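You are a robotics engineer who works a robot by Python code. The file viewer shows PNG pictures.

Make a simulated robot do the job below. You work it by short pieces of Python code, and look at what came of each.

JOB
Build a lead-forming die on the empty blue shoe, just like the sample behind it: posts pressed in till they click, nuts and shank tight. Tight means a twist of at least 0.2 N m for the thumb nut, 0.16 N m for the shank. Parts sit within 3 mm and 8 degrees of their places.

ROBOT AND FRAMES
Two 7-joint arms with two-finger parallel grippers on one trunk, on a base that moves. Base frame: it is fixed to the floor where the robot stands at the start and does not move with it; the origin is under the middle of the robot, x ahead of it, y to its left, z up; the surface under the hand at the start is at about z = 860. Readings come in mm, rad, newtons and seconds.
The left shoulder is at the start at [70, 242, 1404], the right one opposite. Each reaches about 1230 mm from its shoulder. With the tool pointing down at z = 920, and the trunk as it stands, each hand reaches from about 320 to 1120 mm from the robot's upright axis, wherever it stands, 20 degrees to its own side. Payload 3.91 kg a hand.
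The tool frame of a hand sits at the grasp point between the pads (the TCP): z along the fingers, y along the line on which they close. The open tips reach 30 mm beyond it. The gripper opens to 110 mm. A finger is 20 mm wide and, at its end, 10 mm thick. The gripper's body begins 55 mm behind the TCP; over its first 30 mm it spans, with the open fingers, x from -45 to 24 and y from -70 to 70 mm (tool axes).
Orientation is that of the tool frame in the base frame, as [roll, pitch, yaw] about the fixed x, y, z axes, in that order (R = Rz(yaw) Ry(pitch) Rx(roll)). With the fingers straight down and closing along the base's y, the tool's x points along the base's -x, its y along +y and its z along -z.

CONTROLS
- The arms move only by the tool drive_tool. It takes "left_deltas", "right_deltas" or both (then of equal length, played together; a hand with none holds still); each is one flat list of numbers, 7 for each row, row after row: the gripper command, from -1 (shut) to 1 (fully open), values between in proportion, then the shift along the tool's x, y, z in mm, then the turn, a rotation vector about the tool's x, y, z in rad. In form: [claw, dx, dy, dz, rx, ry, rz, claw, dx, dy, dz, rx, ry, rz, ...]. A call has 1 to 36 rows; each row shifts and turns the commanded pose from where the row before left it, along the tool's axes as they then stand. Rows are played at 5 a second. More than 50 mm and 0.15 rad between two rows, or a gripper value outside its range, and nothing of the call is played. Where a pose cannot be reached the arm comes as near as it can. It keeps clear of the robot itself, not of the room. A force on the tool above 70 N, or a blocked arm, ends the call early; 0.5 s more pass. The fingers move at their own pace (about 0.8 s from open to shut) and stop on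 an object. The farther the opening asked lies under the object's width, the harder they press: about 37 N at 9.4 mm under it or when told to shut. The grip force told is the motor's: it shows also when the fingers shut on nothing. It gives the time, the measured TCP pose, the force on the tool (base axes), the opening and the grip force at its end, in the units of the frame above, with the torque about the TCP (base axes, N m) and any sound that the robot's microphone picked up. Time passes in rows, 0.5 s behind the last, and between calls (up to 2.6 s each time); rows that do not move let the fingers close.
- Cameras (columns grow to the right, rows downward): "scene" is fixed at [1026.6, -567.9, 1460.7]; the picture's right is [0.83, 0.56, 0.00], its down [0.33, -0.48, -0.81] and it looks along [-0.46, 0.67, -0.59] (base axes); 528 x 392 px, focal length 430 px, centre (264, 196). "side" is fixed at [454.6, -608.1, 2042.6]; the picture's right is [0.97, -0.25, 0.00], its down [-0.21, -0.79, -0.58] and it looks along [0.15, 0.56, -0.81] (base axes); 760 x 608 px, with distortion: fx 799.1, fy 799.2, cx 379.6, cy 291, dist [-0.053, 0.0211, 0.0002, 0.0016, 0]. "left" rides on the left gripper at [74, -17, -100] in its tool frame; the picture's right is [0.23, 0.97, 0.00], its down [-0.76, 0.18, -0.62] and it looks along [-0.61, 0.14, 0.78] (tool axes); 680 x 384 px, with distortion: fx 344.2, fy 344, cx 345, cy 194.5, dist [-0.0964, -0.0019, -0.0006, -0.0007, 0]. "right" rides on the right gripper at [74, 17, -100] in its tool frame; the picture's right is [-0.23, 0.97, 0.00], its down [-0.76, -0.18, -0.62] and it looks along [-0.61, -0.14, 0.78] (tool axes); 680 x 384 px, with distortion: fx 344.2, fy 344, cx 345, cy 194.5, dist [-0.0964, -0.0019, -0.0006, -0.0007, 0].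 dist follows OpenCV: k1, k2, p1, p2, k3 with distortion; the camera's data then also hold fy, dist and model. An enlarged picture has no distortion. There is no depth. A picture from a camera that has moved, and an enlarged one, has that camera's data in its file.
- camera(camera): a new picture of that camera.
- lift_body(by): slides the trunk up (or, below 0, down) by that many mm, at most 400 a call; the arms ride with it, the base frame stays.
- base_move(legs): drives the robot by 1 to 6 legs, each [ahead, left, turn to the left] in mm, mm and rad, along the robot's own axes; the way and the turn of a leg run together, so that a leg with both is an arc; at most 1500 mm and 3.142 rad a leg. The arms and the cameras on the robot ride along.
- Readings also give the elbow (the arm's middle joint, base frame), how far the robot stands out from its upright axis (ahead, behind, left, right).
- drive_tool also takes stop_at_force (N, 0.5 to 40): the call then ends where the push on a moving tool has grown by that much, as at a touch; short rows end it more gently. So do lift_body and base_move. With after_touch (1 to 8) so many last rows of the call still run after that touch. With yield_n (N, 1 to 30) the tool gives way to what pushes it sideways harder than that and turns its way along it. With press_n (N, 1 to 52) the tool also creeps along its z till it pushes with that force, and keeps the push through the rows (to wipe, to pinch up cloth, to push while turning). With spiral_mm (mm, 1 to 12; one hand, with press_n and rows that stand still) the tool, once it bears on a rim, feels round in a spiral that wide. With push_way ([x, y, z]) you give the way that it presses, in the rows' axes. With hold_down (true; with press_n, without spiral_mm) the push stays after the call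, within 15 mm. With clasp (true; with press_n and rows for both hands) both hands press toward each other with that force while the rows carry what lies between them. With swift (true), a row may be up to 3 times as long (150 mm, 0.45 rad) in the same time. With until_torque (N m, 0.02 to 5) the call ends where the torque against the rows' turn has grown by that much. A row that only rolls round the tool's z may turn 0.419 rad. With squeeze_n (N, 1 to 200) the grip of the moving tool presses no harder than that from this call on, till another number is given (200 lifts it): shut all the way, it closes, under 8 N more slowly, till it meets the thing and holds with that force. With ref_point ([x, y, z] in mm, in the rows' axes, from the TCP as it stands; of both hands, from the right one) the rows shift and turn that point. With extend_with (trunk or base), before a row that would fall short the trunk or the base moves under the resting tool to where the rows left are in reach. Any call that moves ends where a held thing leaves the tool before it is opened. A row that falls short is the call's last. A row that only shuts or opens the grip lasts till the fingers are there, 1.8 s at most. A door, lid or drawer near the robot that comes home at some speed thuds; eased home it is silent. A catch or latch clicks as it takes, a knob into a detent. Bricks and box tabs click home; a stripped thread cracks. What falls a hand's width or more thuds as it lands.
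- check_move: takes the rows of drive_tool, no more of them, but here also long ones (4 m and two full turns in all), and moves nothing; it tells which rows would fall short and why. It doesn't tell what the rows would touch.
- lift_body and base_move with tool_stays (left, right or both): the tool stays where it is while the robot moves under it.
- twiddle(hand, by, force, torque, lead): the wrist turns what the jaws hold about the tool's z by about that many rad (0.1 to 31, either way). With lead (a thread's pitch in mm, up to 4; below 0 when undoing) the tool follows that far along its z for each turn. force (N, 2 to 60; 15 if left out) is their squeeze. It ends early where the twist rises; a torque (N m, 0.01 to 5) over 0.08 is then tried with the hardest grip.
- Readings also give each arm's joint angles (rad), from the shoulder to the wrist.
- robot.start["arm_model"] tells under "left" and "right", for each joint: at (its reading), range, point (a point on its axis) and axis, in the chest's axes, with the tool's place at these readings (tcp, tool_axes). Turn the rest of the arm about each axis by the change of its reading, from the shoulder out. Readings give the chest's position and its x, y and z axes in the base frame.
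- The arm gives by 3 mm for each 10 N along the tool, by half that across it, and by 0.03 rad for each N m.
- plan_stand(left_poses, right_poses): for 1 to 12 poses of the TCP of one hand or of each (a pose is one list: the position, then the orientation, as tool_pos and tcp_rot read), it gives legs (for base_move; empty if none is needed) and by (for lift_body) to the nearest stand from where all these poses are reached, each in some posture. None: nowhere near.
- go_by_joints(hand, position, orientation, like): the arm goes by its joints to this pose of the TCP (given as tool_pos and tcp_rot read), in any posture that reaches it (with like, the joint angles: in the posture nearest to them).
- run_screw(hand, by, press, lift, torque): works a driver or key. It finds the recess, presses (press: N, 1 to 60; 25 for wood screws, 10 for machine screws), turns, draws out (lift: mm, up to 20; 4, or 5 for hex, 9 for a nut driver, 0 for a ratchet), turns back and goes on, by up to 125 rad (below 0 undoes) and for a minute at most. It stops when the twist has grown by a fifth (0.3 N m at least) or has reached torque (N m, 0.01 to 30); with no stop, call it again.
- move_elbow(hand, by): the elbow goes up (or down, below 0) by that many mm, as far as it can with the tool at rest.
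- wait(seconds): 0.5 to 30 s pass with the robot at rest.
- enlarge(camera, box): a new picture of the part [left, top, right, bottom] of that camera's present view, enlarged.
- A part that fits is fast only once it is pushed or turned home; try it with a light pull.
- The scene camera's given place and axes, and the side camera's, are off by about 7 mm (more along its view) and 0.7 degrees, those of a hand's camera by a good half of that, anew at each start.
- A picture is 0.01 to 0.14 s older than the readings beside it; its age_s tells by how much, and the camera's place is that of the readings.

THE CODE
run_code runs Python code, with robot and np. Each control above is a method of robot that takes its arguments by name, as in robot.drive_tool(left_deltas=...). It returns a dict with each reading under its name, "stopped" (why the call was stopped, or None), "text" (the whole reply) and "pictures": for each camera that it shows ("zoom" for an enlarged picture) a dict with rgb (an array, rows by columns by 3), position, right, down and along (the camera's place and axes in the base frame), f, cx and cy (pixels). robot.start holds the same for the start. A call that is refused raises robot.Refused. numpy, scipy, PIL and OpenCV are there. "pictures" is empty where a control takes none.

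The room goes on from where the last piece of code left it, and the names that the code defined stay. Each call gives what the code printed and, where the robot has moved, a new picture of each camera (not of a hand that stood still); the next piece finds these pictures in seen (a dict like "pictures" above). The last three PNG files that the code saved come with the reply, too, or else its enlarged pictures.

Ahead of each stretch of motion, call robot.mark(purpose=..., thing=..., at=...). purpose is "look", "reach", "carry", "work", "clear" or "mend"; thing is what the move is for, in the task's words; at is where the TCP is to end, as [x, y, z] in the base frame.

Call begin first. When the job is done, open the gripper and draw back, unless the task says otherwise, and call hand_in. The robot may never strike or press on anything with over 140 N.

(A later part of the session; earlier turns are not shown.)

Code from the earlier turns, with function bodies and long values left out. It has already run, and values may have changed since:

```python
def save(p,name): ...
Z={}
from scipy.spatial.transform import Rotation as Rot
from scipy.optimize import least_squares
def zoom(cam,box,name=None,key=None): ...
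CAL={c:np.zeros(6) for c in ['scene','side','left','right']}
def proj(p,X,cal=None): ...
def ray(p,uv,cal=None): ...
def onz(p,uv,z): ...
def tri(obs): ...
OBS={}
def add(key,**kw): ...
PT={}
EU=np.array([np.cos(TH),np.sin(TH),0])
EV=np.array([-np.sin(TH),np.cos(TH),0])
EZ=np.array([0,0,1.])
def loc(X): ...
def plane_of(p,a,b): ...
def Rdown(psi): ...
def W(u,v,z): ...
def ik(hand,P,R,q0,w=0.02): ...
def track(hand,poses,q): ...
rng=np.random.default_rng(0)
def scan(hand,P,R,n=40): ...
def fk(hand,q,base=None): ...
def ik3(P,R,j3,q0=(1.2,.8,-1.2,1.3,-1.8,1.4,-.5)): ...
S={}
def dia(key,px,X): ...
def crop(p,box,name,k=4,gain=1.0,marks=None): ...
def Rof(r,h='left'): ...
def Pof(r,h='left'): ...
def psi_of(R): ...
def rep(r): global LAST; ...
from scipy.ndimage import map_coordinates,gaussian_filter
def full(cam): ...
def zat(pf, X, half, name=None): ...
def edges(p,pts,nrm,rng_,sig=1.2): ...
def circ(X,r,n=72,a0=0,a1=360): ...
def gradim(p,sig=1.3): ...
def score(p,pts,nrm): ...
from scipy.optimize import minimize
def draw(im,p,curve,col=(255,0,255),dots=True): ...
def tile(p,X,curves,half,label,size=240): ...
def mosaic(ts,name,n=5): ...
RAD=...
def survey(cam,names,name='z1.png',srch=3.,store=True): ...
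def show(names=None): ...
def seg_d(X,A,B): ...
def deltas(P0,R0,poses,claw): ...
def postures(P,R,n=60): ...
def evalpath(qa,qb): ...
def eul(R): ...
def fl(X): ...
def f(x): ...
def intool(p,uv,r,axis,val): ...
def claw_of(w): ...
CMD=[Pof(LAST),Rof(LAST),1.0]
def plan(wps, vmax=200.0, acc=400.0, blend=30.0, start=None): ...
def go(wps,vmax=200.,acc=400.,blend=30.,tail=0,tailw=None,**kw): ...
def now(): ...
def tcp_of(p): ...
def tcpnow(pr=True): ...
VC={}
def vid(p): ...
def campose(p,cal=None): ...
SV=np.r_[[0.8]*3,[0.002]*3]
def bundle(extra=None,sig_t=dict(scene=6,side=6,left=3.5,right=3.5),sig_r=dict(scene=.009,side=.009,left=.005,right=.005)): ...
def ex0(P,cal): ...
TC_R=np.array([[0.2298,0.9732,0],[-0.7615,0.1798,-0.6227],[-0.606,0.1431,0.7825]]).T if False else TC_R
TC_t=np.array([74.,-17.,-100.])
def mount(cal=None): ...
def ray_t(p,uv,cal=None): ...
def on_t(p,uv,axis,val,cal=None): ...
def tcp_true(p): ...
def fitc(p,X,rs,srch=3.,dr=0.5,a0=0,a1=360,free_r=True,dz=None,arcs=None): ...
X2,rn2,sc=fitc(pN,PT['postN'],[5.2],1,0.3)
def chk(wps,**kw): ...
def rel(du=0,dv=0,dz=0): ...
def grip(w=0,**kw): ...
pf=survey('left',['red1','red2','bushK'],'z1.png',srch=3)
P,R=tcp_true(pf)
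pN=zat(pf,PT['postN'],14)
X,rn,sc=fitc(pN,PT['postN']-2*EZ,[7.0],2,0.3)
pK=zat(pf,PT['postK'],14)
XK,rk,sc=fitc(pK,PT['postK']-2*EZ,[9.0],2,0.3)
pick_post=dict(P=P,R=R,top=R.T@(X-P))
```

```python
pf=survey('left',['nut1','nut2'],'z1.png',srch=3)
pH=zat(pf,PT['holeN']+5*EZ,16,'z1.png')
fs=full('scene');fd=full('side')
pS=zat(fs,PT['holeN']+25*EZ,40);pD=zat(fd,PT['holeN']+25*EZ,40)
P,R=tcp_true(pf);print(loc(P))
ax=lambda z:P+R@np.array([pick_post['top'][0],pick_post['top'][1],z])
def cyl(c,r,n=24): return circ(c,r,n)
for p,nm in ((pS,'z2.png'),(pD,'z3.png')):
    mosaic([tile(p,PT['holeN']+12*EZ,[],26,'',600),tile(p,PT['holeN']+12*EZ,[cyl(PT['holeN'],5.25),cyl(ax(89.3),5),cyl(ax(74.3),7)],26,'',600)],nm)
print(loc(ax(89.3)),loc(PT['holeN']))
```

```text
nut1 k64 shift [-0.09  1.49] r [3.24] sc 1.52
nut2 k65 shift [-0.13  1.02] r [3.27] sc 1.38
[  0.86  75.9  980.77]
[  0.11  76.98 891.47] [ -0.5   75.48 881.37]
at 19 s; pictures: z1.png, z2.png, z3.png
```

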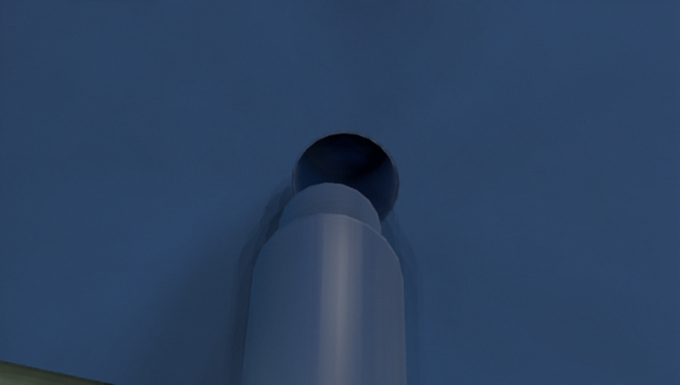

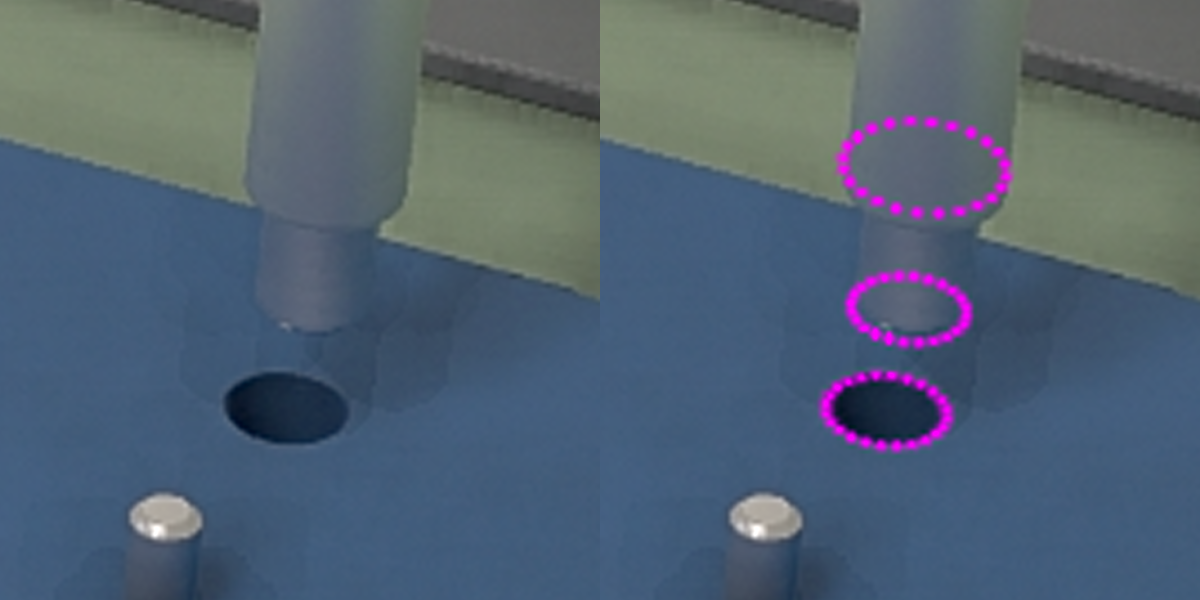

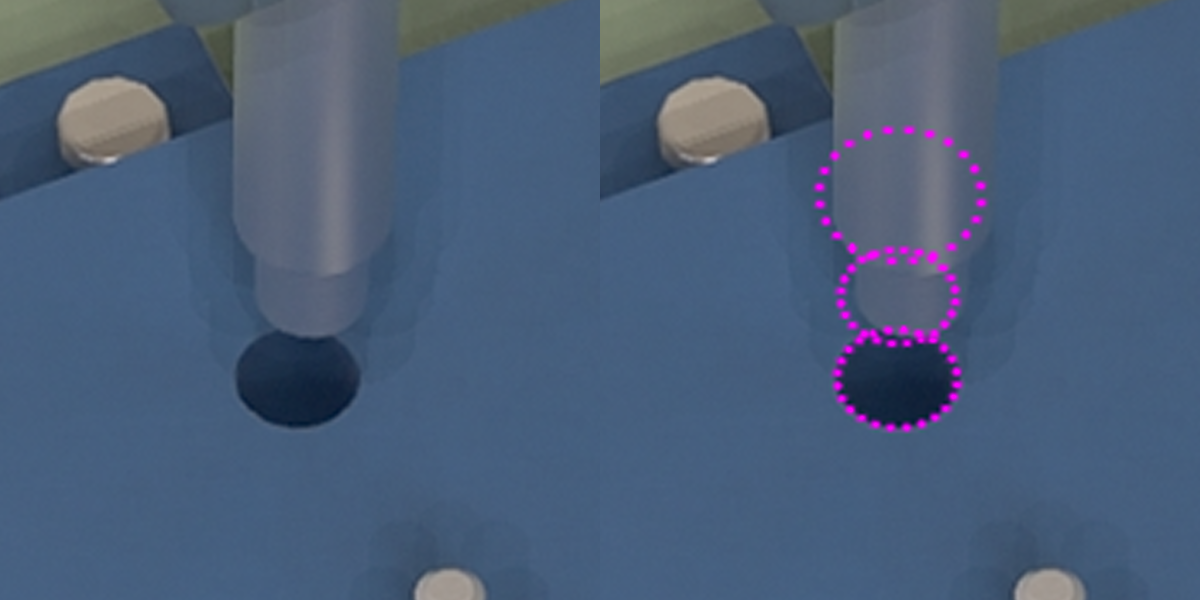

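```python
def unit(a): return a/np.linalg.norm(a)
def seg(A,B,n=20): return np.linspace(A,B,n)
def f_arc(X,r,a0,a1,n=30,ax=None):
    a=np.radians(np.linspace(a0,a1,n));e1,e2=EU,EV
    if ax is not None: e1=unit(EU-ax*(EU@ax));e2=np.cross(ax,e1)
    return X+r*(np.outer(np.cos(a),e1)+np.outer(np.sin(a),e2))
def az(p,X):
    d=campose(p)[0]-X;return np.degrees(np.arctan2(d@EV,d@EU)),np.hypot(d@EU,d@EV)
def f_sil(p,A,B,r,sides=(1,-1)):
    a,d=az(p,A);h=np.degrees(np.arccos(min(1,r/d)));o=[]
    for s in sides:
        e=r*(np.cos(np.radians(a+s*h))*EU+np.sin(np.radians(a+s*h))*EV);o.append(seg(A+e,B+e))
    return o
def f_near(p,X,r,half=75):
    a,d=az(p,X);return f_arc(X,r,a-half,a+half)
def f_far(p,X,r,half=75):
    a,d=az(p,X);return f_arc(X,r,a+180-half,a+180+half)
def cscore(p,curves,sig):
    key='g%.1f'%sig
    if key not in p:
        im=np.sqrt(np.asarray(p['rgb']).astype(np.float32));p[key]=(gaussian_filter(im,(sig,sig,0),order=(0,1,0)),gaussian_filter(im,(sig,sig,0),order=(1,0,0)))
    gx,gy=p[key];Q=[proj(p,c) for c in curves];T=np.concatenate([np.gradient(q,axis=0) for q in Q]);Q=np.concatenate(Q)-.5
    N=np.stack([T[:,1],-T[:,0]],1);N/=np.linalg.norm(N,axis=1)[:,None]+1e-9
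    g=np.stack([map_coordinates(gx[...,c],[Q[:,1],Q[:,0]],order=1)*N[:,0]+map_coordinates(gy[...,c],[Q[:,1],Q[:,0]],order=1)*N[:,1] for c in range(3)],1)
    return np.sqrt(np.linalg.norm(g,axis=1)*sig).mean()
def efit(model,x0,step,ps,sigs=(6,3,1.5),starts=1):
    # model(x,p)-> list of 3D curves
    step=np.array(step,float);best=None
    for k in range(starts):
        x=np.array(x0,float)+(0 if k==0 else rng.uniform(-1,1,len(step))*step*1.5)
        for sg in sigs:
            f=lambda x:-sum(cscore(p,model(x,p),sg) for p in ps)
            s=minimize(f,x,method='Nelder-Mead',options=dict(initial_simplex=np.vstack([x,x+np.diag(step)*sg/6]),xatol=.005,fatol=1e-5));x=s.x
        if best is None or s.fun<best[1]: best=(x,s.fun)
    return best[0],-best[1]/len(ps)
def clean():
    for p in Z.values():
        for k in [k for k in p if k in('gx','gy','sm') or (k[0]=='g' and k[1].isdigit())]: p.pop(k)
def thin(cs,k=3): return [c[::k] for c in cs]
# anchor this view on the hole and pin
x,sc=efit(lambda x,p:[f_near(p,PT['holeN']+x[0]*EU+x[1]*EV,5.25,100)],[0,0],[1,1],[pH],starts=4);print('hole shift',x,sc)
pH['sig']=.35;add(pH['key'],holeN=tuple(proj(pH,PT['holeN']+x[0]*EU+x[1]*EV)))
bundle(ex0);P,R=tcp_true(pf);print('tcp',loc(P),'lean',np.degrees([R[:,2]@EU,R[:,2]@EV]))
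def m_spig(x,p):
    E=W(*x[:3]);return f_sil(p,E+1*EZ,E+6*EZ,x[3])+[f_near(p,E,x[3])]+f_sil(p,E+(x[4]+1)*EZ,E+(x[4]+12)*EZ,7)+[f_near(p,E+x[4]*EZ,7)]
x,sc=efit(m_spig,[0.8,77,892.5,4.9,12],[.7,.7,1,.1,1],[pH,pS,pD],starts=4);print(x,sc,'offset',x[:3]-loc(PT['holeN']),'in tool',R.T@(W(*x[:3])-P))
mosaic([tile(p,PT['holeN']+12*EZ,thin(m_spig(x,p))+[circ(PT['holeN'],5.25,20)],h,'',450) for p,h in((pH,14),(pS,20),(pD,20))],'z1.png')
```

```text
hole shift [-0.53  0.68] 1.4505918601558914
rms 0.39642038238014654 sd left [0.59 1.51 1.8 ] [0.08 0.08 0.1 ]
tcp [  1.09  75.69 980.25] lean [-0.14 -0.04]
[  0.75  75.21 890.37   3.3   15.96] 0.6217950866094627 offset [ 1.41 -0.2   8.96] in tool [ 0.41  0.12 89.89]
at 19 s; pictures: z1.png
```

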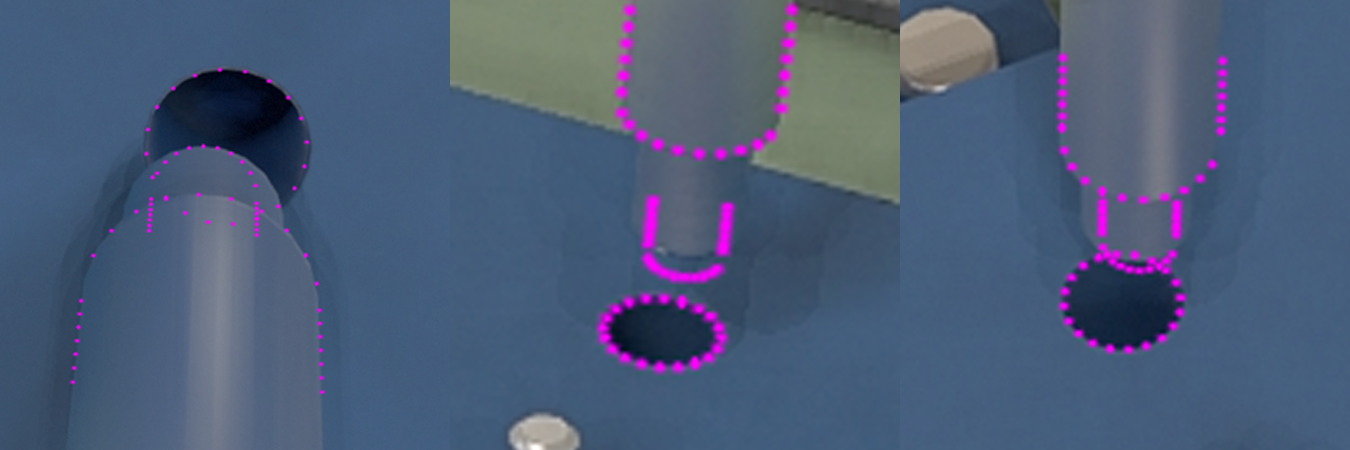

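```python
def m_spig(x,p,r0=5,r1=7):
    E=W(*x[:3]);ax=unit(EZ+x[4]*EU/80+x[5]*EV/80)
    o=[f_near(p,E,r0,70)]+f_sil(p,E+(x[3]+1)*ax,E+(x[3]+(30 if p['cam']!='left' else 12))*ax,r1)+[f_near(p,E+x[3]*ax,r1)]
    if p['cam']!='left': o+=f_sil(p,E+1*ax,E+6*ax,r0)
    return o
pT=zat(pf,P+R@pick_post['top'],12)
Xt,rt,sc=fitc(pT,P+R@pick_post['top'],[7.0],1.5,0.2,a0=200,a1=340,free_r=False);print('top',loc(Xt),R.T@(Xt-P))
def m2(x,p):
    E=W(*x[:3]);d=Xt-E;return m_spig([*x,80*(d@EU)/d[2],80*(d@EV)/d[2]],p)
x,sc=efit(m2,[0.75,75.4,894,12],[.3,.3,.6,.6],[pH,pS,pD],sigs=(3,1.5),starts=4);E=W(*x[:3]);d=unit(Xt-E)
print(x,sc,'offset',x[:3]-loc(PT['holeN']),'in tool',R.T@(E-P),'lean',np.degrees([d@EU,d@EV]))
mosaic([tile(p,PT['holeN']+12*EZ,thin(m2(x,p))+[circ(PT['holeN'],5.25,20)],h,'',450) for p,h in((pH,14),(pS,20),(pD,20))],'z1.png')
```

```text
top [  0.58  76.38 983.95] [-0.69  0.52 -3.69]
[  0.68  75.42 894.    11.57] 0.8020809239918608 offset [ 1.34  0.01 12.59] in tool [ 0.2   0.2  86.25] lean [-0.06  0.61]
at 19 s; pictures: z1.png
```

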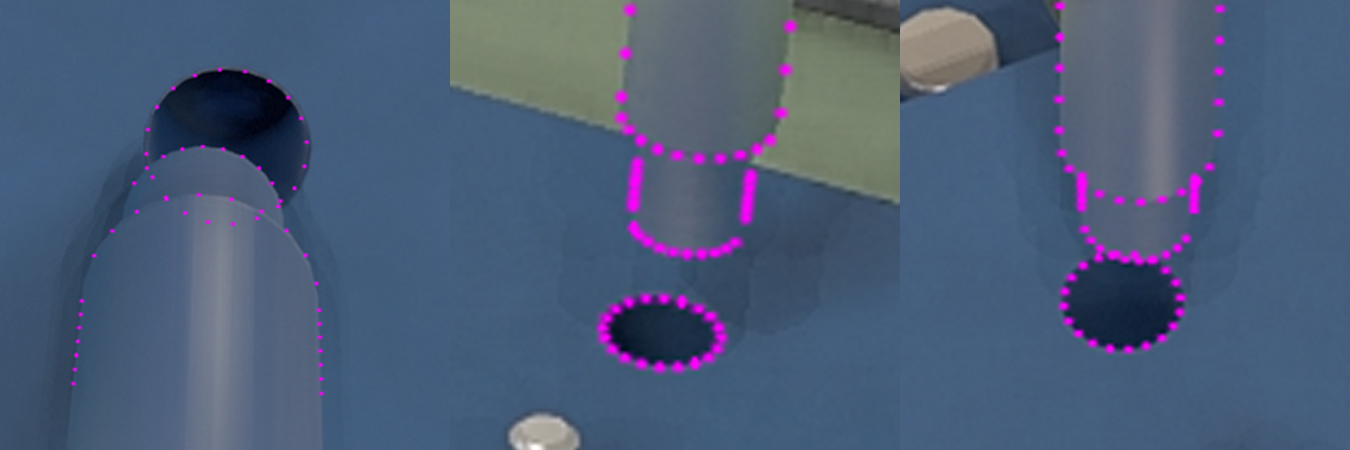

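```python
def turn_about(Rw,pivot_true,P_true):
    # returns shift of TCP for a world rotation Rw about a pivot
    return Rw@(P_true-pivot_true)-(P_true-pivot_true)
Rw=Rot.from_rotvec(np.cross(d,EZ)).as_matrix()
sh=turn_about(Rw,E,P)+(PT['holeN']-E)*[1,1,0];print(sh@EU,sh@EV)
z_seat_cmd=CMD[0][2]-24.3
r=go([dict(P=CMD[0]+sh-6*EZ,R=Rw@CMD[1],b=3),dict(P=CMD[0]+sh-25*EZ,v=15)],vmax=25,stop_at_force=8)
print(z_seat_cmd)
```

```text
-1.2447024491293293 -0.9279405669605667
t 20.8 stop None | tcp [ -1.36  73.43 956.5 ] psi 90.08 lean [0.32 0.63] | F [ 2.91 -0.82  5.3 ] M [0.0, -0.18, 0.01] w 13.2 g 37.0
   q [1.546, -0.22, 2.032, 1.824, -1.403, -1.117, 0.056] elbow [ -80. -375. 1377.] chest [86.6, -438.1, 1401.8]
   >> ["left joints allow a turn about the tool's z of: [3.142, -2.793]"]
   rows 8 miss [ 0.38 -0.14  2.5 ] rot [ 0.07 -0.38  0.08]
954.7
at 21 s; pictures: scene, left, side
```

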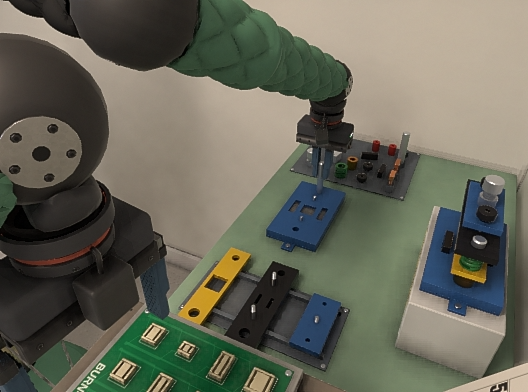

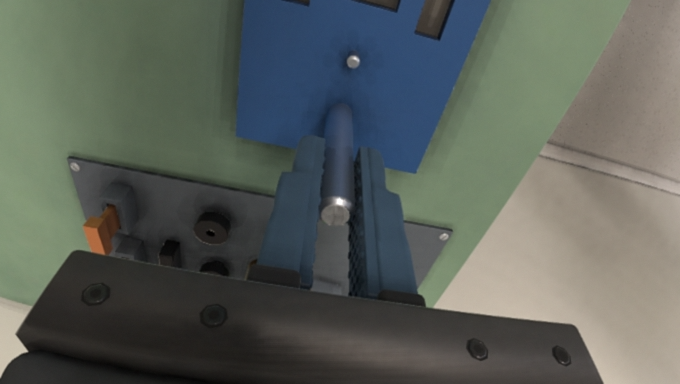

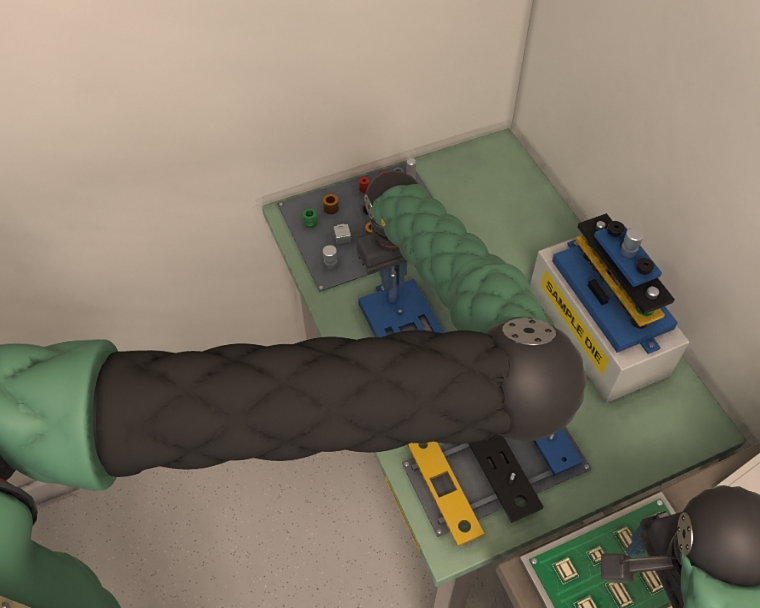

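```python
def still(n,**kw):
    r=rep(robot.drive_tool(left_deltas=[CMD[2],0,0,0,0,0,0]*n,**kw));return r
robot.mark(purpose='work',thing='thin guide post',at=fl(W(-0.5,75.4,955)))
r=still(6,press_n=30)
fs=full('scene');pS=zat(fs,PT['holeN']+25*EZ,40);mosaic([tile(pS,PT['holeN']+12*EZ,[circ(PT['holeN'],7,24)],26,'',600)],'z1.png')
```

```text
t 22.3 stop None | tcp [ -1.59  74.68 955.7 ] psi 90.20 lean [0.09 0.86] | F [ 2.52 -0.06 29.5 ] M [-0.06, 0.0, 0.02] w 13.2 g 37.4
   q [1.538, -0.216, 2.028, 1.81, -1.407, -1.117, 0.068] elbow [ -79. -367. 1370.] chest [84.5, -440.4, 1402.9]
   >> ["left joints allow a turn about the tool's z of: [3.142, -2.793]", 'heard: snap']
at 22 s; pictures: scene, side, z1.png
```

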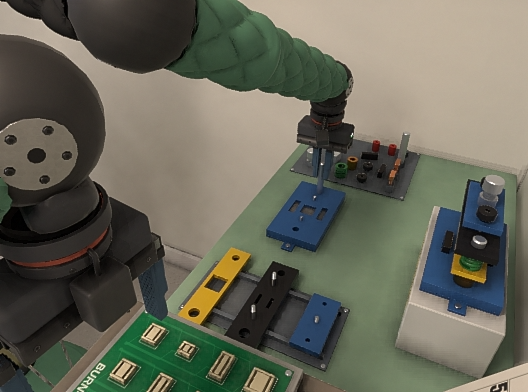

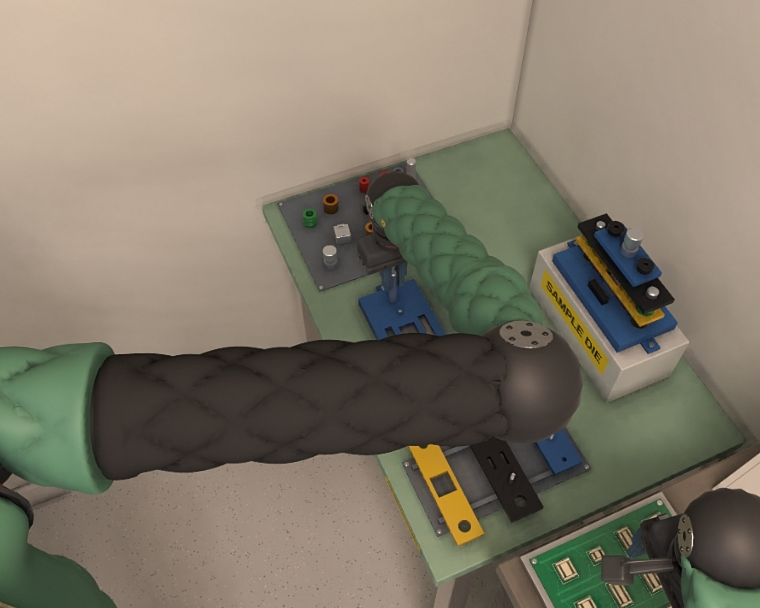

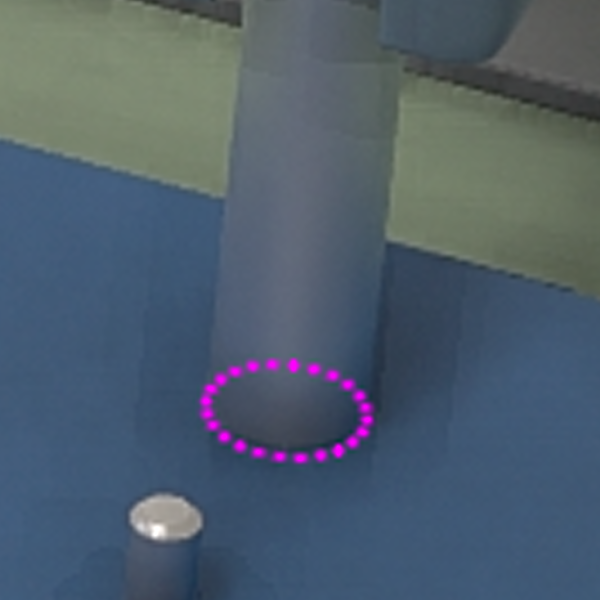

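```python
def raw(du=0,dv=0,dz=0,n=1,w=None,tail=0,**kw):
    R=CMD[1];d=R.T@(du*EU+dv*EV+dz*EZ)/n;c=CMD[2] if w is None else claw_of(w)
    r=rep(robot.drive_tool(left_deltas=[c,*map(float,d),0,0,0]*n+[c,0,0,0,0,0,0]*tail,**kw));CMD[0]=CMD[0]+du*EU+dv*EV+dz*EZ;CMD[2]=c;return r
r=raw(dz=2,n=1,tail=1)
```

```text
t 22.9 stop None | tcp [ -1.61  74.58 955.7 ] psi 90.20 lean [0.09 0.92] | F [ 3.69  4.63 23.1 ] M [-0.1, 0.07, 0.05] w 13.2 g 36.9
   q [1.538, -0.22, 2.026, 1.813, -1.405, -1.117, 0.068] elbow [ -80. -371. 1371.] chest [85.3, -438.8, 1403.2]
   >> ["left joints allow a turn about the tool's z of: [3.142, -2.793]"]
at 23 s; pictures: scene, side
```

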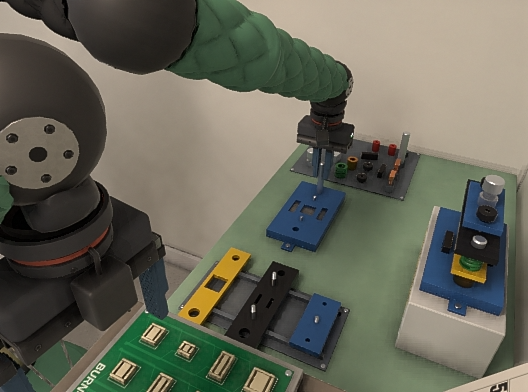

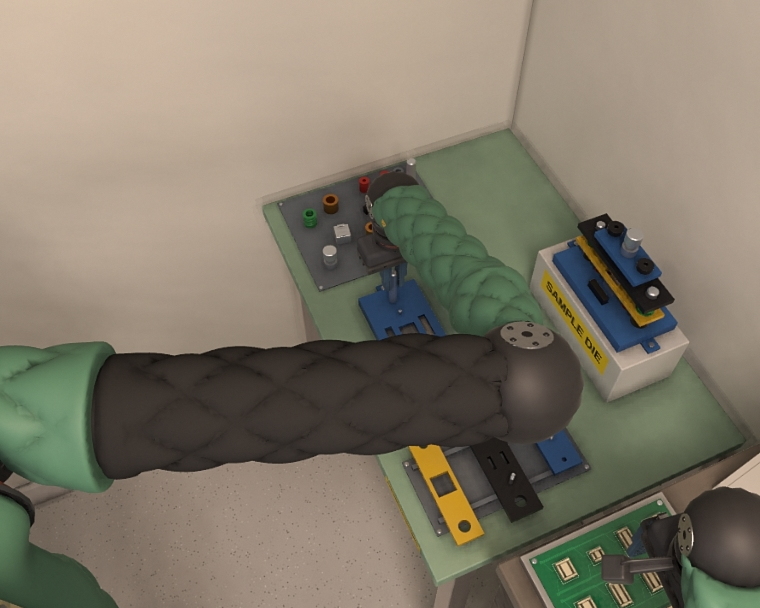

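```python
r=raw(dz=9,n=2,tail=1)
```

```text
t 23.8 stop None | tcp [ -1.61  74.58 955.7 ] psi 90.14 lean [0.09 0.86] | F [4.65 4.29 2.  ] M [0.12, -0.01, 0.02] w 13.2 g 37.1
   q [1.539, -0.223, 2.025, 1.822, -1.401, -1.119, 0.063] elbow [ -76. -370. 1370.] chest [88.8, -437.2, 1402.6]
   >> ["left joints allow a turn about the tool's z of: [3.142, -2.793]"]
at 24 s; pictures: scene, side
```

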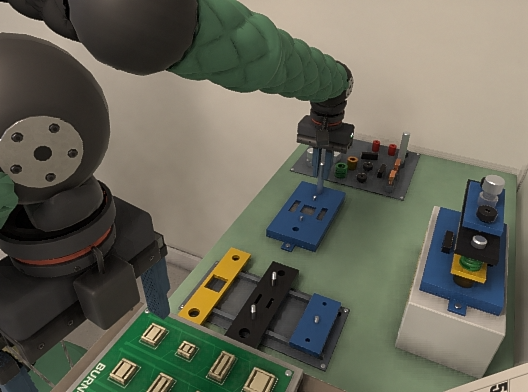

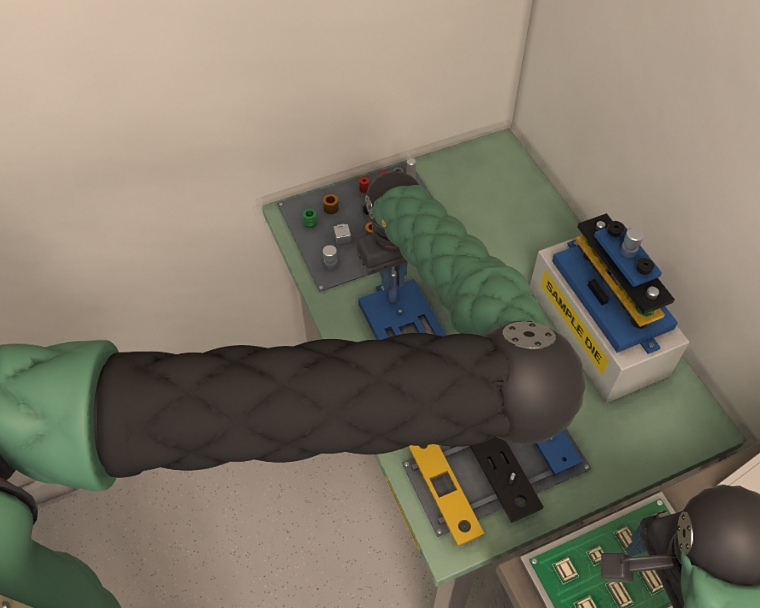

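```python
r=raw(dz=3,n=1,tail=1)
pf=full('left');pT=zat(pf,W(-0.5,75.5,959.4),14,'z1.png')
```

```text
t 24.2 stop None | tcp [ -1.61  74.58 955.7 ] psi 90.14 lean [0.09 0.86] | F [ 3.59  1.81 -4.4 ] M [0.1, -0.03, 0.02] w 13.2 g 36.5
   q [1.539, -0.225, 2.025, 1.824, -1.401, -1.121, 0.061] elbow [ -82. -375. 1370.] chest [88.5, -436.0, 1401.4]
   >> ["left joints allow a turn about the tool's z of: [3.142, -2.793]"]
at 24 s; pictures: scene, side, z1.png
```

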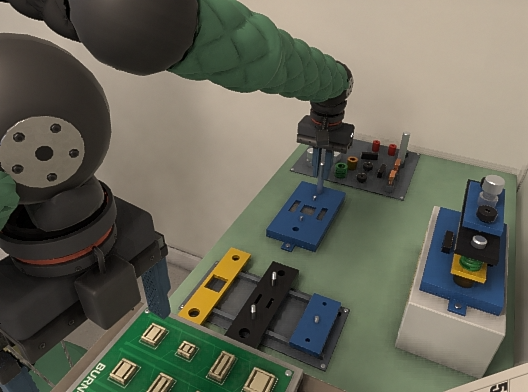

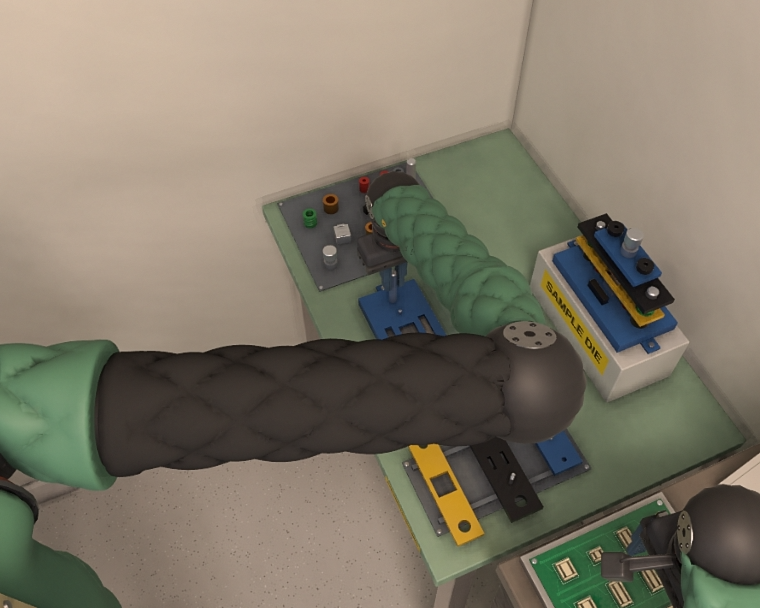

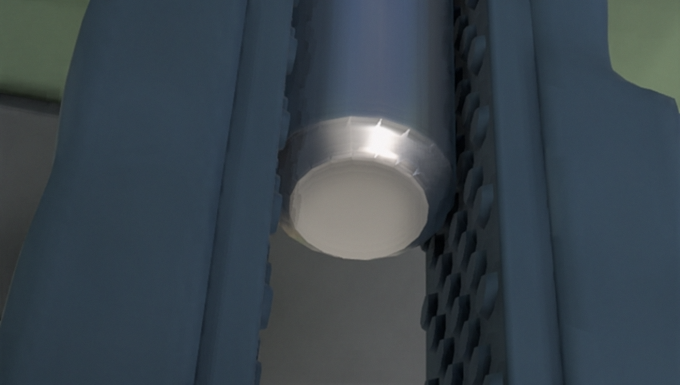

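```python
CMD[0]=W(*loc(CMD[0])[:2],956.7)
def rect(u,v,z,yaw,a,b,n=12,trim=.12):
    # a: size along u', b: along v'
    c,s=np.cos(np.radians(yaw)),np.sin(np.radians(yaw));e1=c*EU+s*EV;e2=-s*EU+c*EV;C=W(u,v,z)
    K=[C+e1*a/2*i+e2*b/2*j for i,j in((-1,-1),(1,-1),(1,1),(-1,1))]
    return [seg(K[i]+(K[(i+1)%4]-K[i])*trim,K[(i+1)%4]+(K[i]-K[(i+1)%4])*trim,n) for i in range(4)]
print('bar1',[loc(tri([('l2',a),('sc_an',b),('si_tray',c)])) for a,b,c in [((384,178),(279,102),(364,289)),((416,268),(378,120),(440,261))]])
print('bar2',[loc(tri([('l2',a),('sc_an',b),('si_tray',c)])) for a,b,c in [((199,293),(374,232),(540,349)),((315,301),(406,175),(506,303))]])
Z['sc_an']['cam']='scene'
ts=[]
for nm,x0,keys in [('bar1',[63,303,884,15,42,11],['l2','sc_an','si_tray','k51']),('bar2',[105,246,884,0,11,42],['l2','sc_an','si_tray','l3']),('anvil',[-24,256,887,-9,27,29],['l1','sc_an','si_tray'])]:
    ps=[Z[k] for k in keys];m=lambda x,p:rect(*x)
    x,sc=efit(m,x0,[1.5,1.5,1.5,3,.5,.5],ps,starts=5);print(nm,x,sc);S[nm]=x
    ts+=[tile(p,W(*x[:3]),thin(rect(*x),2),32,nm,300) for p in ps]
mosaic(ts,'z1.png',4)
ts=[]
for nm,x0 in [('slotA',[-32,3.4,881.4,0,12.7,44.5]),('slotB',[31.7,3.4,881.4,0,12.7,44.5]),('pocket',[-.2,3.4,881.4,0,28.8,30.8])]:
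    ps=[Z[k] for k in('l_shoe','sc_shoe','si_shoe')];m=lambda x,p:rect(x[0],x[1],881.4,*x[2:])
    x,sc=efit(m,np.delete(x0,2),[.5,.5,1,.3,.3],ps,sigs=(3,1.5),starts=2);print(nm,x,sc);S[nm]=np.insert(x,2,881.4)
    ts+=[tile(p,W(*S[nm][:3]),thin(rect(*S[nm]),2),32,nm,300) for p in ps]
mosaic(ts,'z2.png',3);clean()
```

```text
bar1 [array([ 35.99, 294.05, 888.99]), array([ 79.66, 304.27, 883.52])]
bar2 [array([100.31, 223.72, 882.48]), array([100.64, 266.23, 881.74])]
bar1 [ 58.11 302.99 883.08  16.66  42.84  11.05] 1.129699206526844
bar2 [105.54 244.24 882.98  -0.95  10.68  43.15] 1.0834690176474173
anvil [-25.39 256.88 886.99 -10.41  27.42  30.54] 1.3872997132816127
slotA [-32.4    3.19   0.26  13.13  45.06] 1.3187328221947245
slotB [31.57  3.37  0.22 13.15 45.11] 1.275951875317336
pocket [-0.41  3.26  0.26 29.16 31.23] 1.271038087041962
at 24 s; pictures: z1.png, z2.png
```

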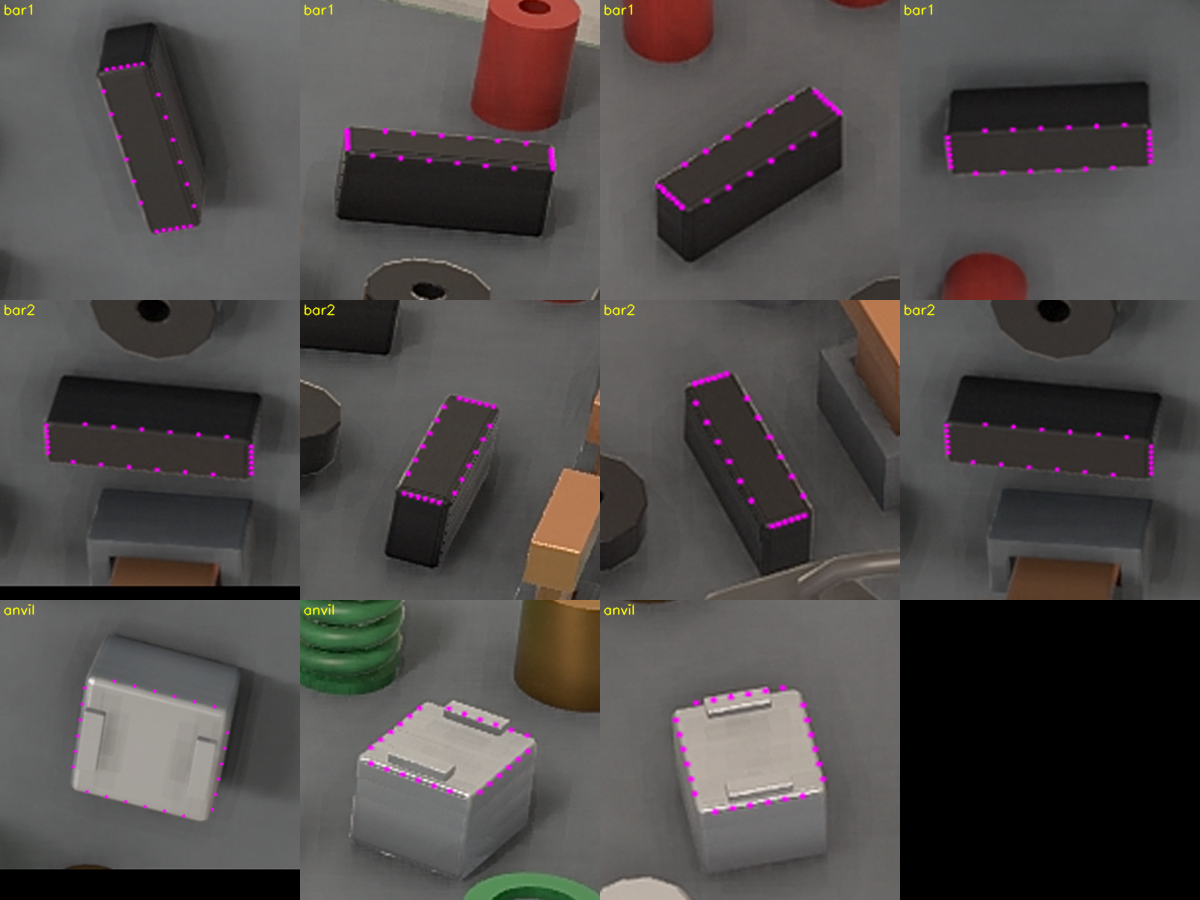

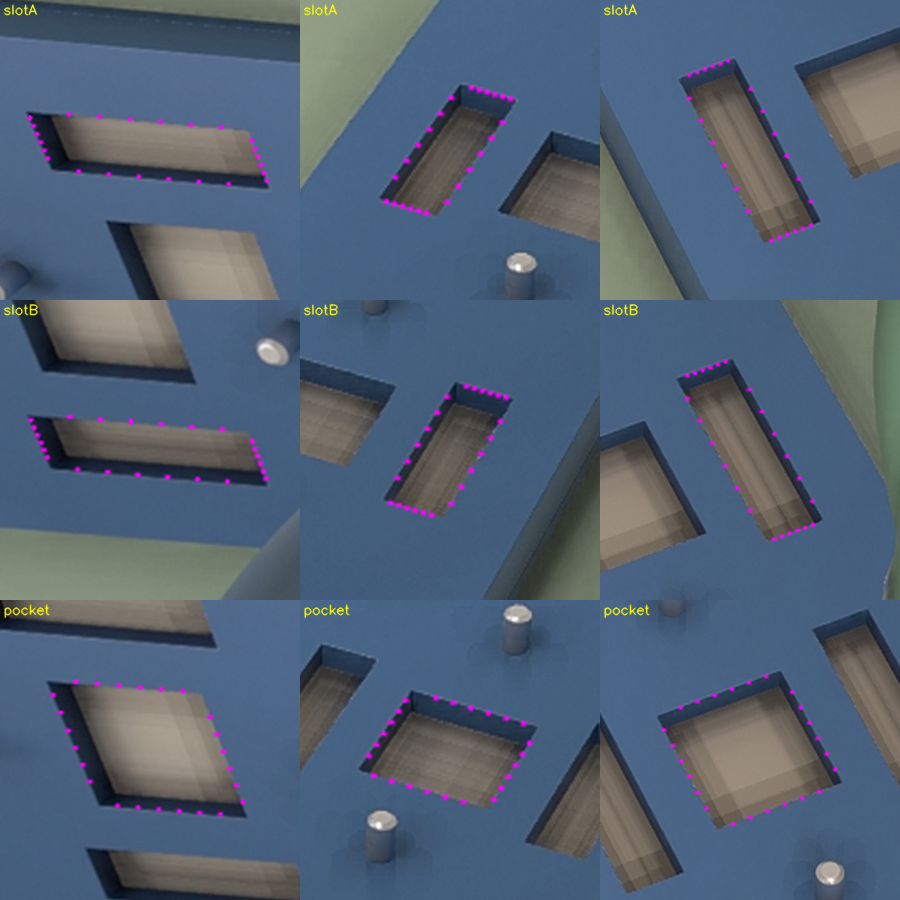

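```python
def shiftfit(p,curves,X,srch=3.):
    # horizontal shift of fixed-shape curves: grid search, then refine
    Q=[proj(p,c) for c in curves];T=np.concatenate([np.gradient(q,axis=0) for q in Q]);Q=np.concatenate(Q)
    N=np.stack([T[:,1],-T[:,0]],1);N/=np.linalg.norm(N,axis=1)[:,None]
    c0=proj(p,X);J=np.stack([proj(p,X+EU)-c0,proj(p,X+EV)-c0],1);pp=np.linalg.norm(J,axis=0).max()
    st=max(1.3/pp,srch/30);g=np.arange(-srch,srch+1e-6,st);D=np.array([(a,b) for a in g for b in g])
    sc=score(p,Q[None]+(D@J.T)[:,None],N[None]);d=D[sc.argmax()]
    x,sc=efit(lambda x,p:[c+x[0]*EU+x[1]*EV for c in curves],d,[4/pp,4/pp],[p],sigs=(1.5,))
    return x[0]*EU+x[1]*EV,sc
LM={}
def lm_circ(n,rs,X=None,half=None):
    if X is not None: PT[n]=np.array(X)
    LM[n]=(lambda p,n=n,rs=rs,half=half:[f_arc(PT[n],r,0,354,60) if half is None else f_near(p,PT[n],r,half) for r in rs],max(rs)+6)
def lm_rect(n,x):
    PT[n]=W(*x[:3]);LM[n]=(lambda p,n=n,x=x:rect(*loc(PT[n]),*x[3:],n=20),max(x[4:])/2+7)
RAD.update(red1=[3.5,10],red2=[3.5,10],bushK=[9.4,15],bushN=[7.4,13],sprK=[9.7,15],sprN=[7.7,13],nut1=[3.25],nut2=[3.25])
for n in RAD: lm_circ(n,RAD[n])
for n in('slotA','slotB','pocket','bar1','bar2','anvil'): lm_rect(n,S[n])
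lm_circ('postKt',[9.0],W(138.35,304.8,959.4))
def pnp(pf,obs,sig=.5):
    campose(pf);v=pf['vid']
    def f(x):
        cal=dict(CAL);cal[v]=x
        return np.concatenate([(proj(p,X,cal)-uv)/(sg*p['f']/((X-campose(p)[0])@campose(p)[1][:,2])) for p,X,uv,sg in obs]+[x/SV])
    s=least_squares(f,np.zeros(6),x_scale=SV,loss='soft_l1',f_scale=2.);VC[v]=s.x
    return s
def locate(names,name='z1.png',srch=3.5,store=False,extra_tiles=()):
    pf=full('left');campose(pf);VC.pop(pf['vid'],None);obs=[];ts=[];used=[]
    for n in names:
        c=proj(pf,PT[n])
        if not(3<c[0]<677 and 3<c[1]<330): print(n,'out');continue
        fn,half=LM[n];p=zat(pf,PT[n],half+3);cs=fn(p);d,sc=shiftfit(p,cs,PT[n],srch)
        uv=proj(p,PT[n]+d);obs.append((p,PT[n].copy(),uv,0.06 if n in OBS else 0.15));used.append((n,sc))
        if store and n in OBS: p['sig']=.35;add(p['key'],**{n:tuple(uv)})
        ts.append(tile(p,PT[n]+d,[c[::3]+d for c in cs],half,n))
    if obs: pnp(pf,obs)
    for (p,X,uv,_),(n,sc) in zip(obs,used): print('  ',n,'sc %.2f'%sc,'res',(loc(onz(p,uv,X[2]))-loc(X))[:2],end=';')
    P,R=tcp_true(pf);print('\ntrue tcp',loc(P),'psi %.2f'%psi_of(R),'lean',np.degrees([R[:,2]@EU,R[:,2]@EV]),'off cmd',loc(P)-loc(CMD[0]))
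    if ts and name: mosaic(ts,name)
    clean();return pf,P,R
def release(w): return grip(w)
robot.mark(purpose='clear',thing='thin guide post',at=fl(rel(0,0,50)))
r=release(24)
robot.mark(purpose='reach',thing='first black bar',at=fl(W(105.5,244.2,902)))
R2=Rdown(90-0.95)
r=go([dict(P=rel(0,4,58),b=25,v=140),dict(P=W(105,243,985),R=R2,w=19,b=45),dict(P=W(105,243,925),v=100)],vmax=200)
pf,P,R=locate(['bar2','nut1','nut2','red1','red2','bushN','sprK','postKt'],store=True)
```

```text
t 25.4 stop None | tcp [ -0.9   73.87 956.  ] psi 90.14 lean [0.09 0.92] | F [-0.18  0.13  0.5 ] M [-0.01, 0.05, 0.01] w 24.1 g 0.1
   q [1.539, -0.225, 2.025, 1.822, -1.403, -1.121, 0.065] elbow [ -82. -375. 1370.] chest [87.3, -436.7, 1401.9]
   >> ["left joints allow a turn about the tool's z of: [3.142, -2.793]"]
t 28.8 stop None | tcp [104.14 244.17 923.6 ] psi 89.16 lean [-0.03  0.23] | F [ 0.03  0.2  -0.6 ] M [0.02, 0.0, -0.04] w 18.6 g 0.1
   q [1.438, 0.112, 1.958, 1.3, -1.531, -1.171, 0.244] elbow [ -64. -192. 1317.] chest [87.7, -434.4, 1400.4]
   >> ["left joints allow a turn about the tool's z of: [3.316, -2.618]"]
   rows 12 miss [-0.86  1.17 -1.4 ] rot [0.22 0.06 0.11]
postKt out
   bar2 sc 1.06 res [-0.23 -0.31];   nut1 sc 1.48 res [-0.05 -0.  ];   nut2 sc 1.08 res [0.11 0.05];   red1 sc 0.24 res [ 1.51 -0.16];   red2 sc 0.25 res [-0.09  0.27];   bushN sc 1.55 res [-0.16  0.04];   sprK sc 1.20 res [ 0.04 -0.04];
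true tcp [104.96 244.15 925.34] psi 89.17 lean [-0.12  0.32] off cmd [-0.04  1.15  0.34]
at 29 s; pictures: scene, left, side, z1.png
```

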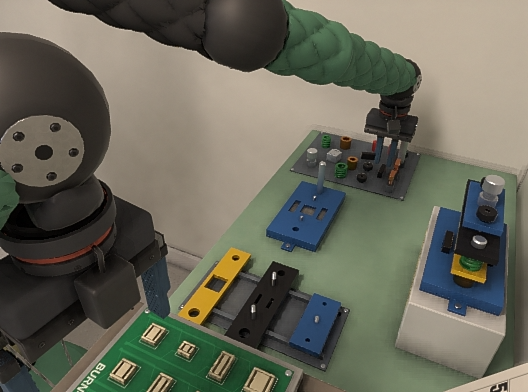

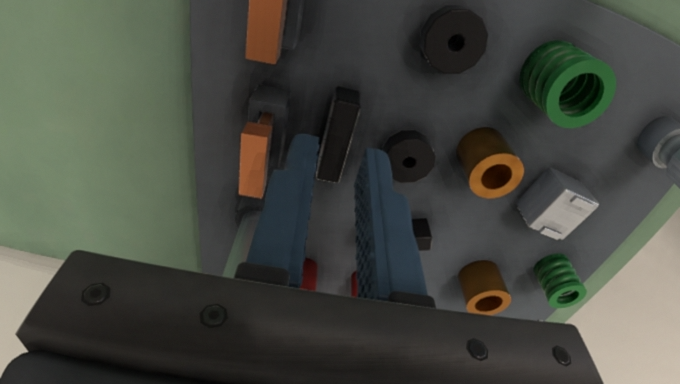

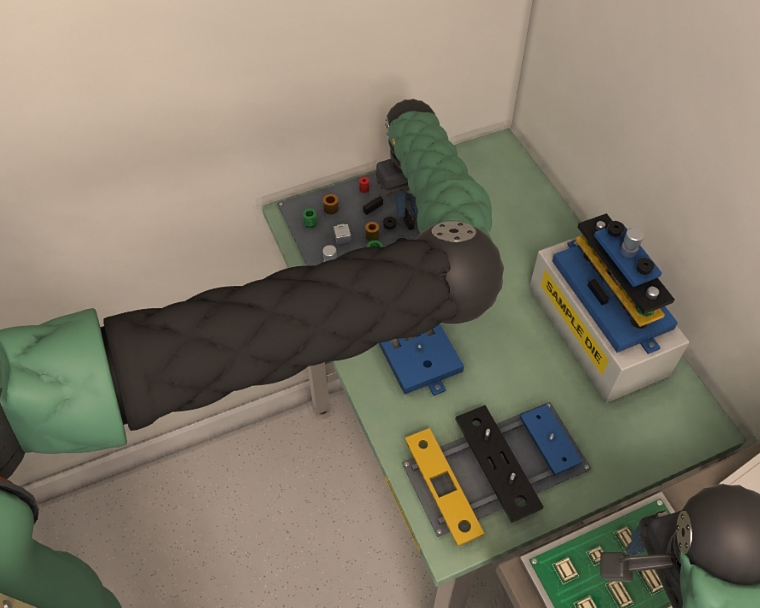

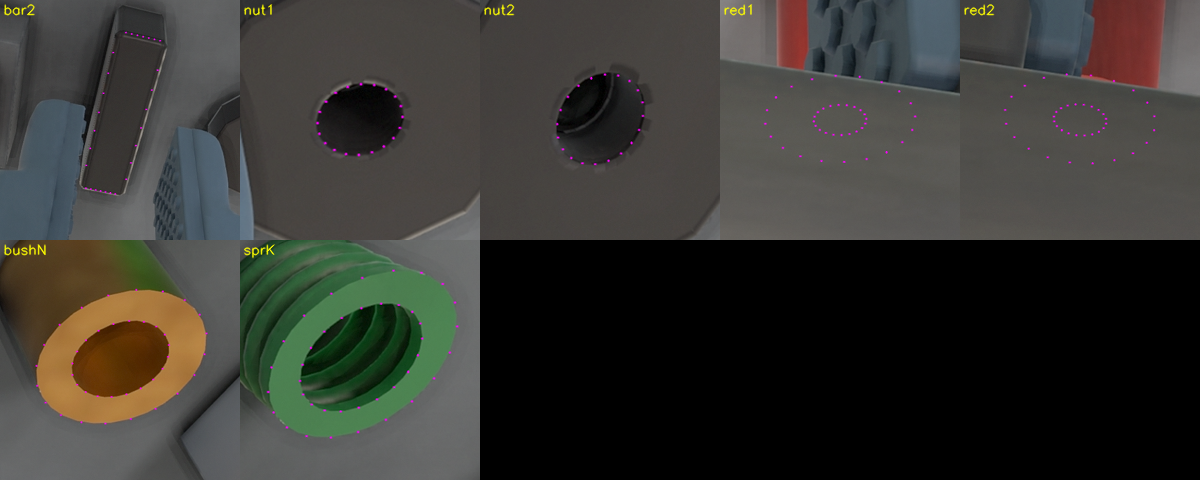

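```python
v=pf['vid']
for n in OBS:
    for k in [k for k in OBS[n] if Z[k].get('vid')==v]: OBS[n].pop(k)
def locate(names,name='z1.png',srch=3.5,store=False,minsc=0.6):
    pf=full('left');campose(pf);VC.pop(pf['vid'],None);obs=[];ts=[];used=[]
    for n in names:
        c=proj(pf,PT[n])
        if not(3<c[0]<677 and 3<c[1]<245+c[0]*0.13): print(n,'out;',end=' ');continue
        fn,half=LM[n];p=zat(pf,PT[n],half+3);cs=fn(p);d,sc=shiftfit(p,cs,PT[n],srch)
        ts.append(tile(p,PT[n]+d,[c[::3]+d for c in cs],half,n+' %.2f'%sc))
        if sc<minsc: print(n,'weak;',end=' ');continue
        uv=proj(p,PT[n]+d);obs.append((p,PT[n].copy(),uv,0.06 if n in OBS else 0.15));used.append((n,sc))
        if store and n in OBS: p['sig']=.5;add(p['key'],**{n:tuple(uv)})
    if obs: pnp(pf,obs)
    for (p,X,uv,_),(n,sc) in zip(obs,used): print(' ',n,'res',(loc(onz(p,uv,X[2]))-loc(X))[:2],end=';')
    P,R=tcp_true(pf);print('\ntrue tcp',loc(P),'psi %.2f'%psi_of(R),'lean',np.degrees([R[:,2]@EU,R[:,2]@EV]),'off cmd',loc(P)-loc(CMD[0]))
    if ts and name: mosaic(ts,name)
    clean();return pf,P,R
pf,P,R=locate(['nut1','nut2','bushN','sprK','sprN'],store=True,name=None)
pb=zat(pf,PT['bar2'],30)
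x,sc=efit(lambda x,p:rect(x[0],x[1],883.0,x[2],x[3],x[4]),[105.5,244.2,-1,11,43],[.5,.5,1,.3,.3],[pb],sigs=(3,1.5),starts=3);print(x,sc)
mosaic([tile(pb,PT['bar2'],rect(x[0],x[1],883.0,*x[2:]),26,'',600)],'z1.png')
Z['pu1']=zat(pf,W(138,246,895),35,'z2.png');Z['pu2']=zat(pf,W(138,188,895),35,'z3.png')
```

```text
nut1 res [-0.   -0.05];  nut2 res [0.05 0.02];  bushN res [-0.07  0.  ];  sprK res [ 0.02 -0.01];  sprN res [-0.    0.02];
true tcp [104.89 244.17 925.45] psi 89.11 lean [0.05 0.18] off cmd [-0.11  1.17  0.45]
[105.98 244.14  -0.9   12.45  42.91] 1.393903087034379
at 29 s; pictures: z1.png, z2.png, z3.png
```

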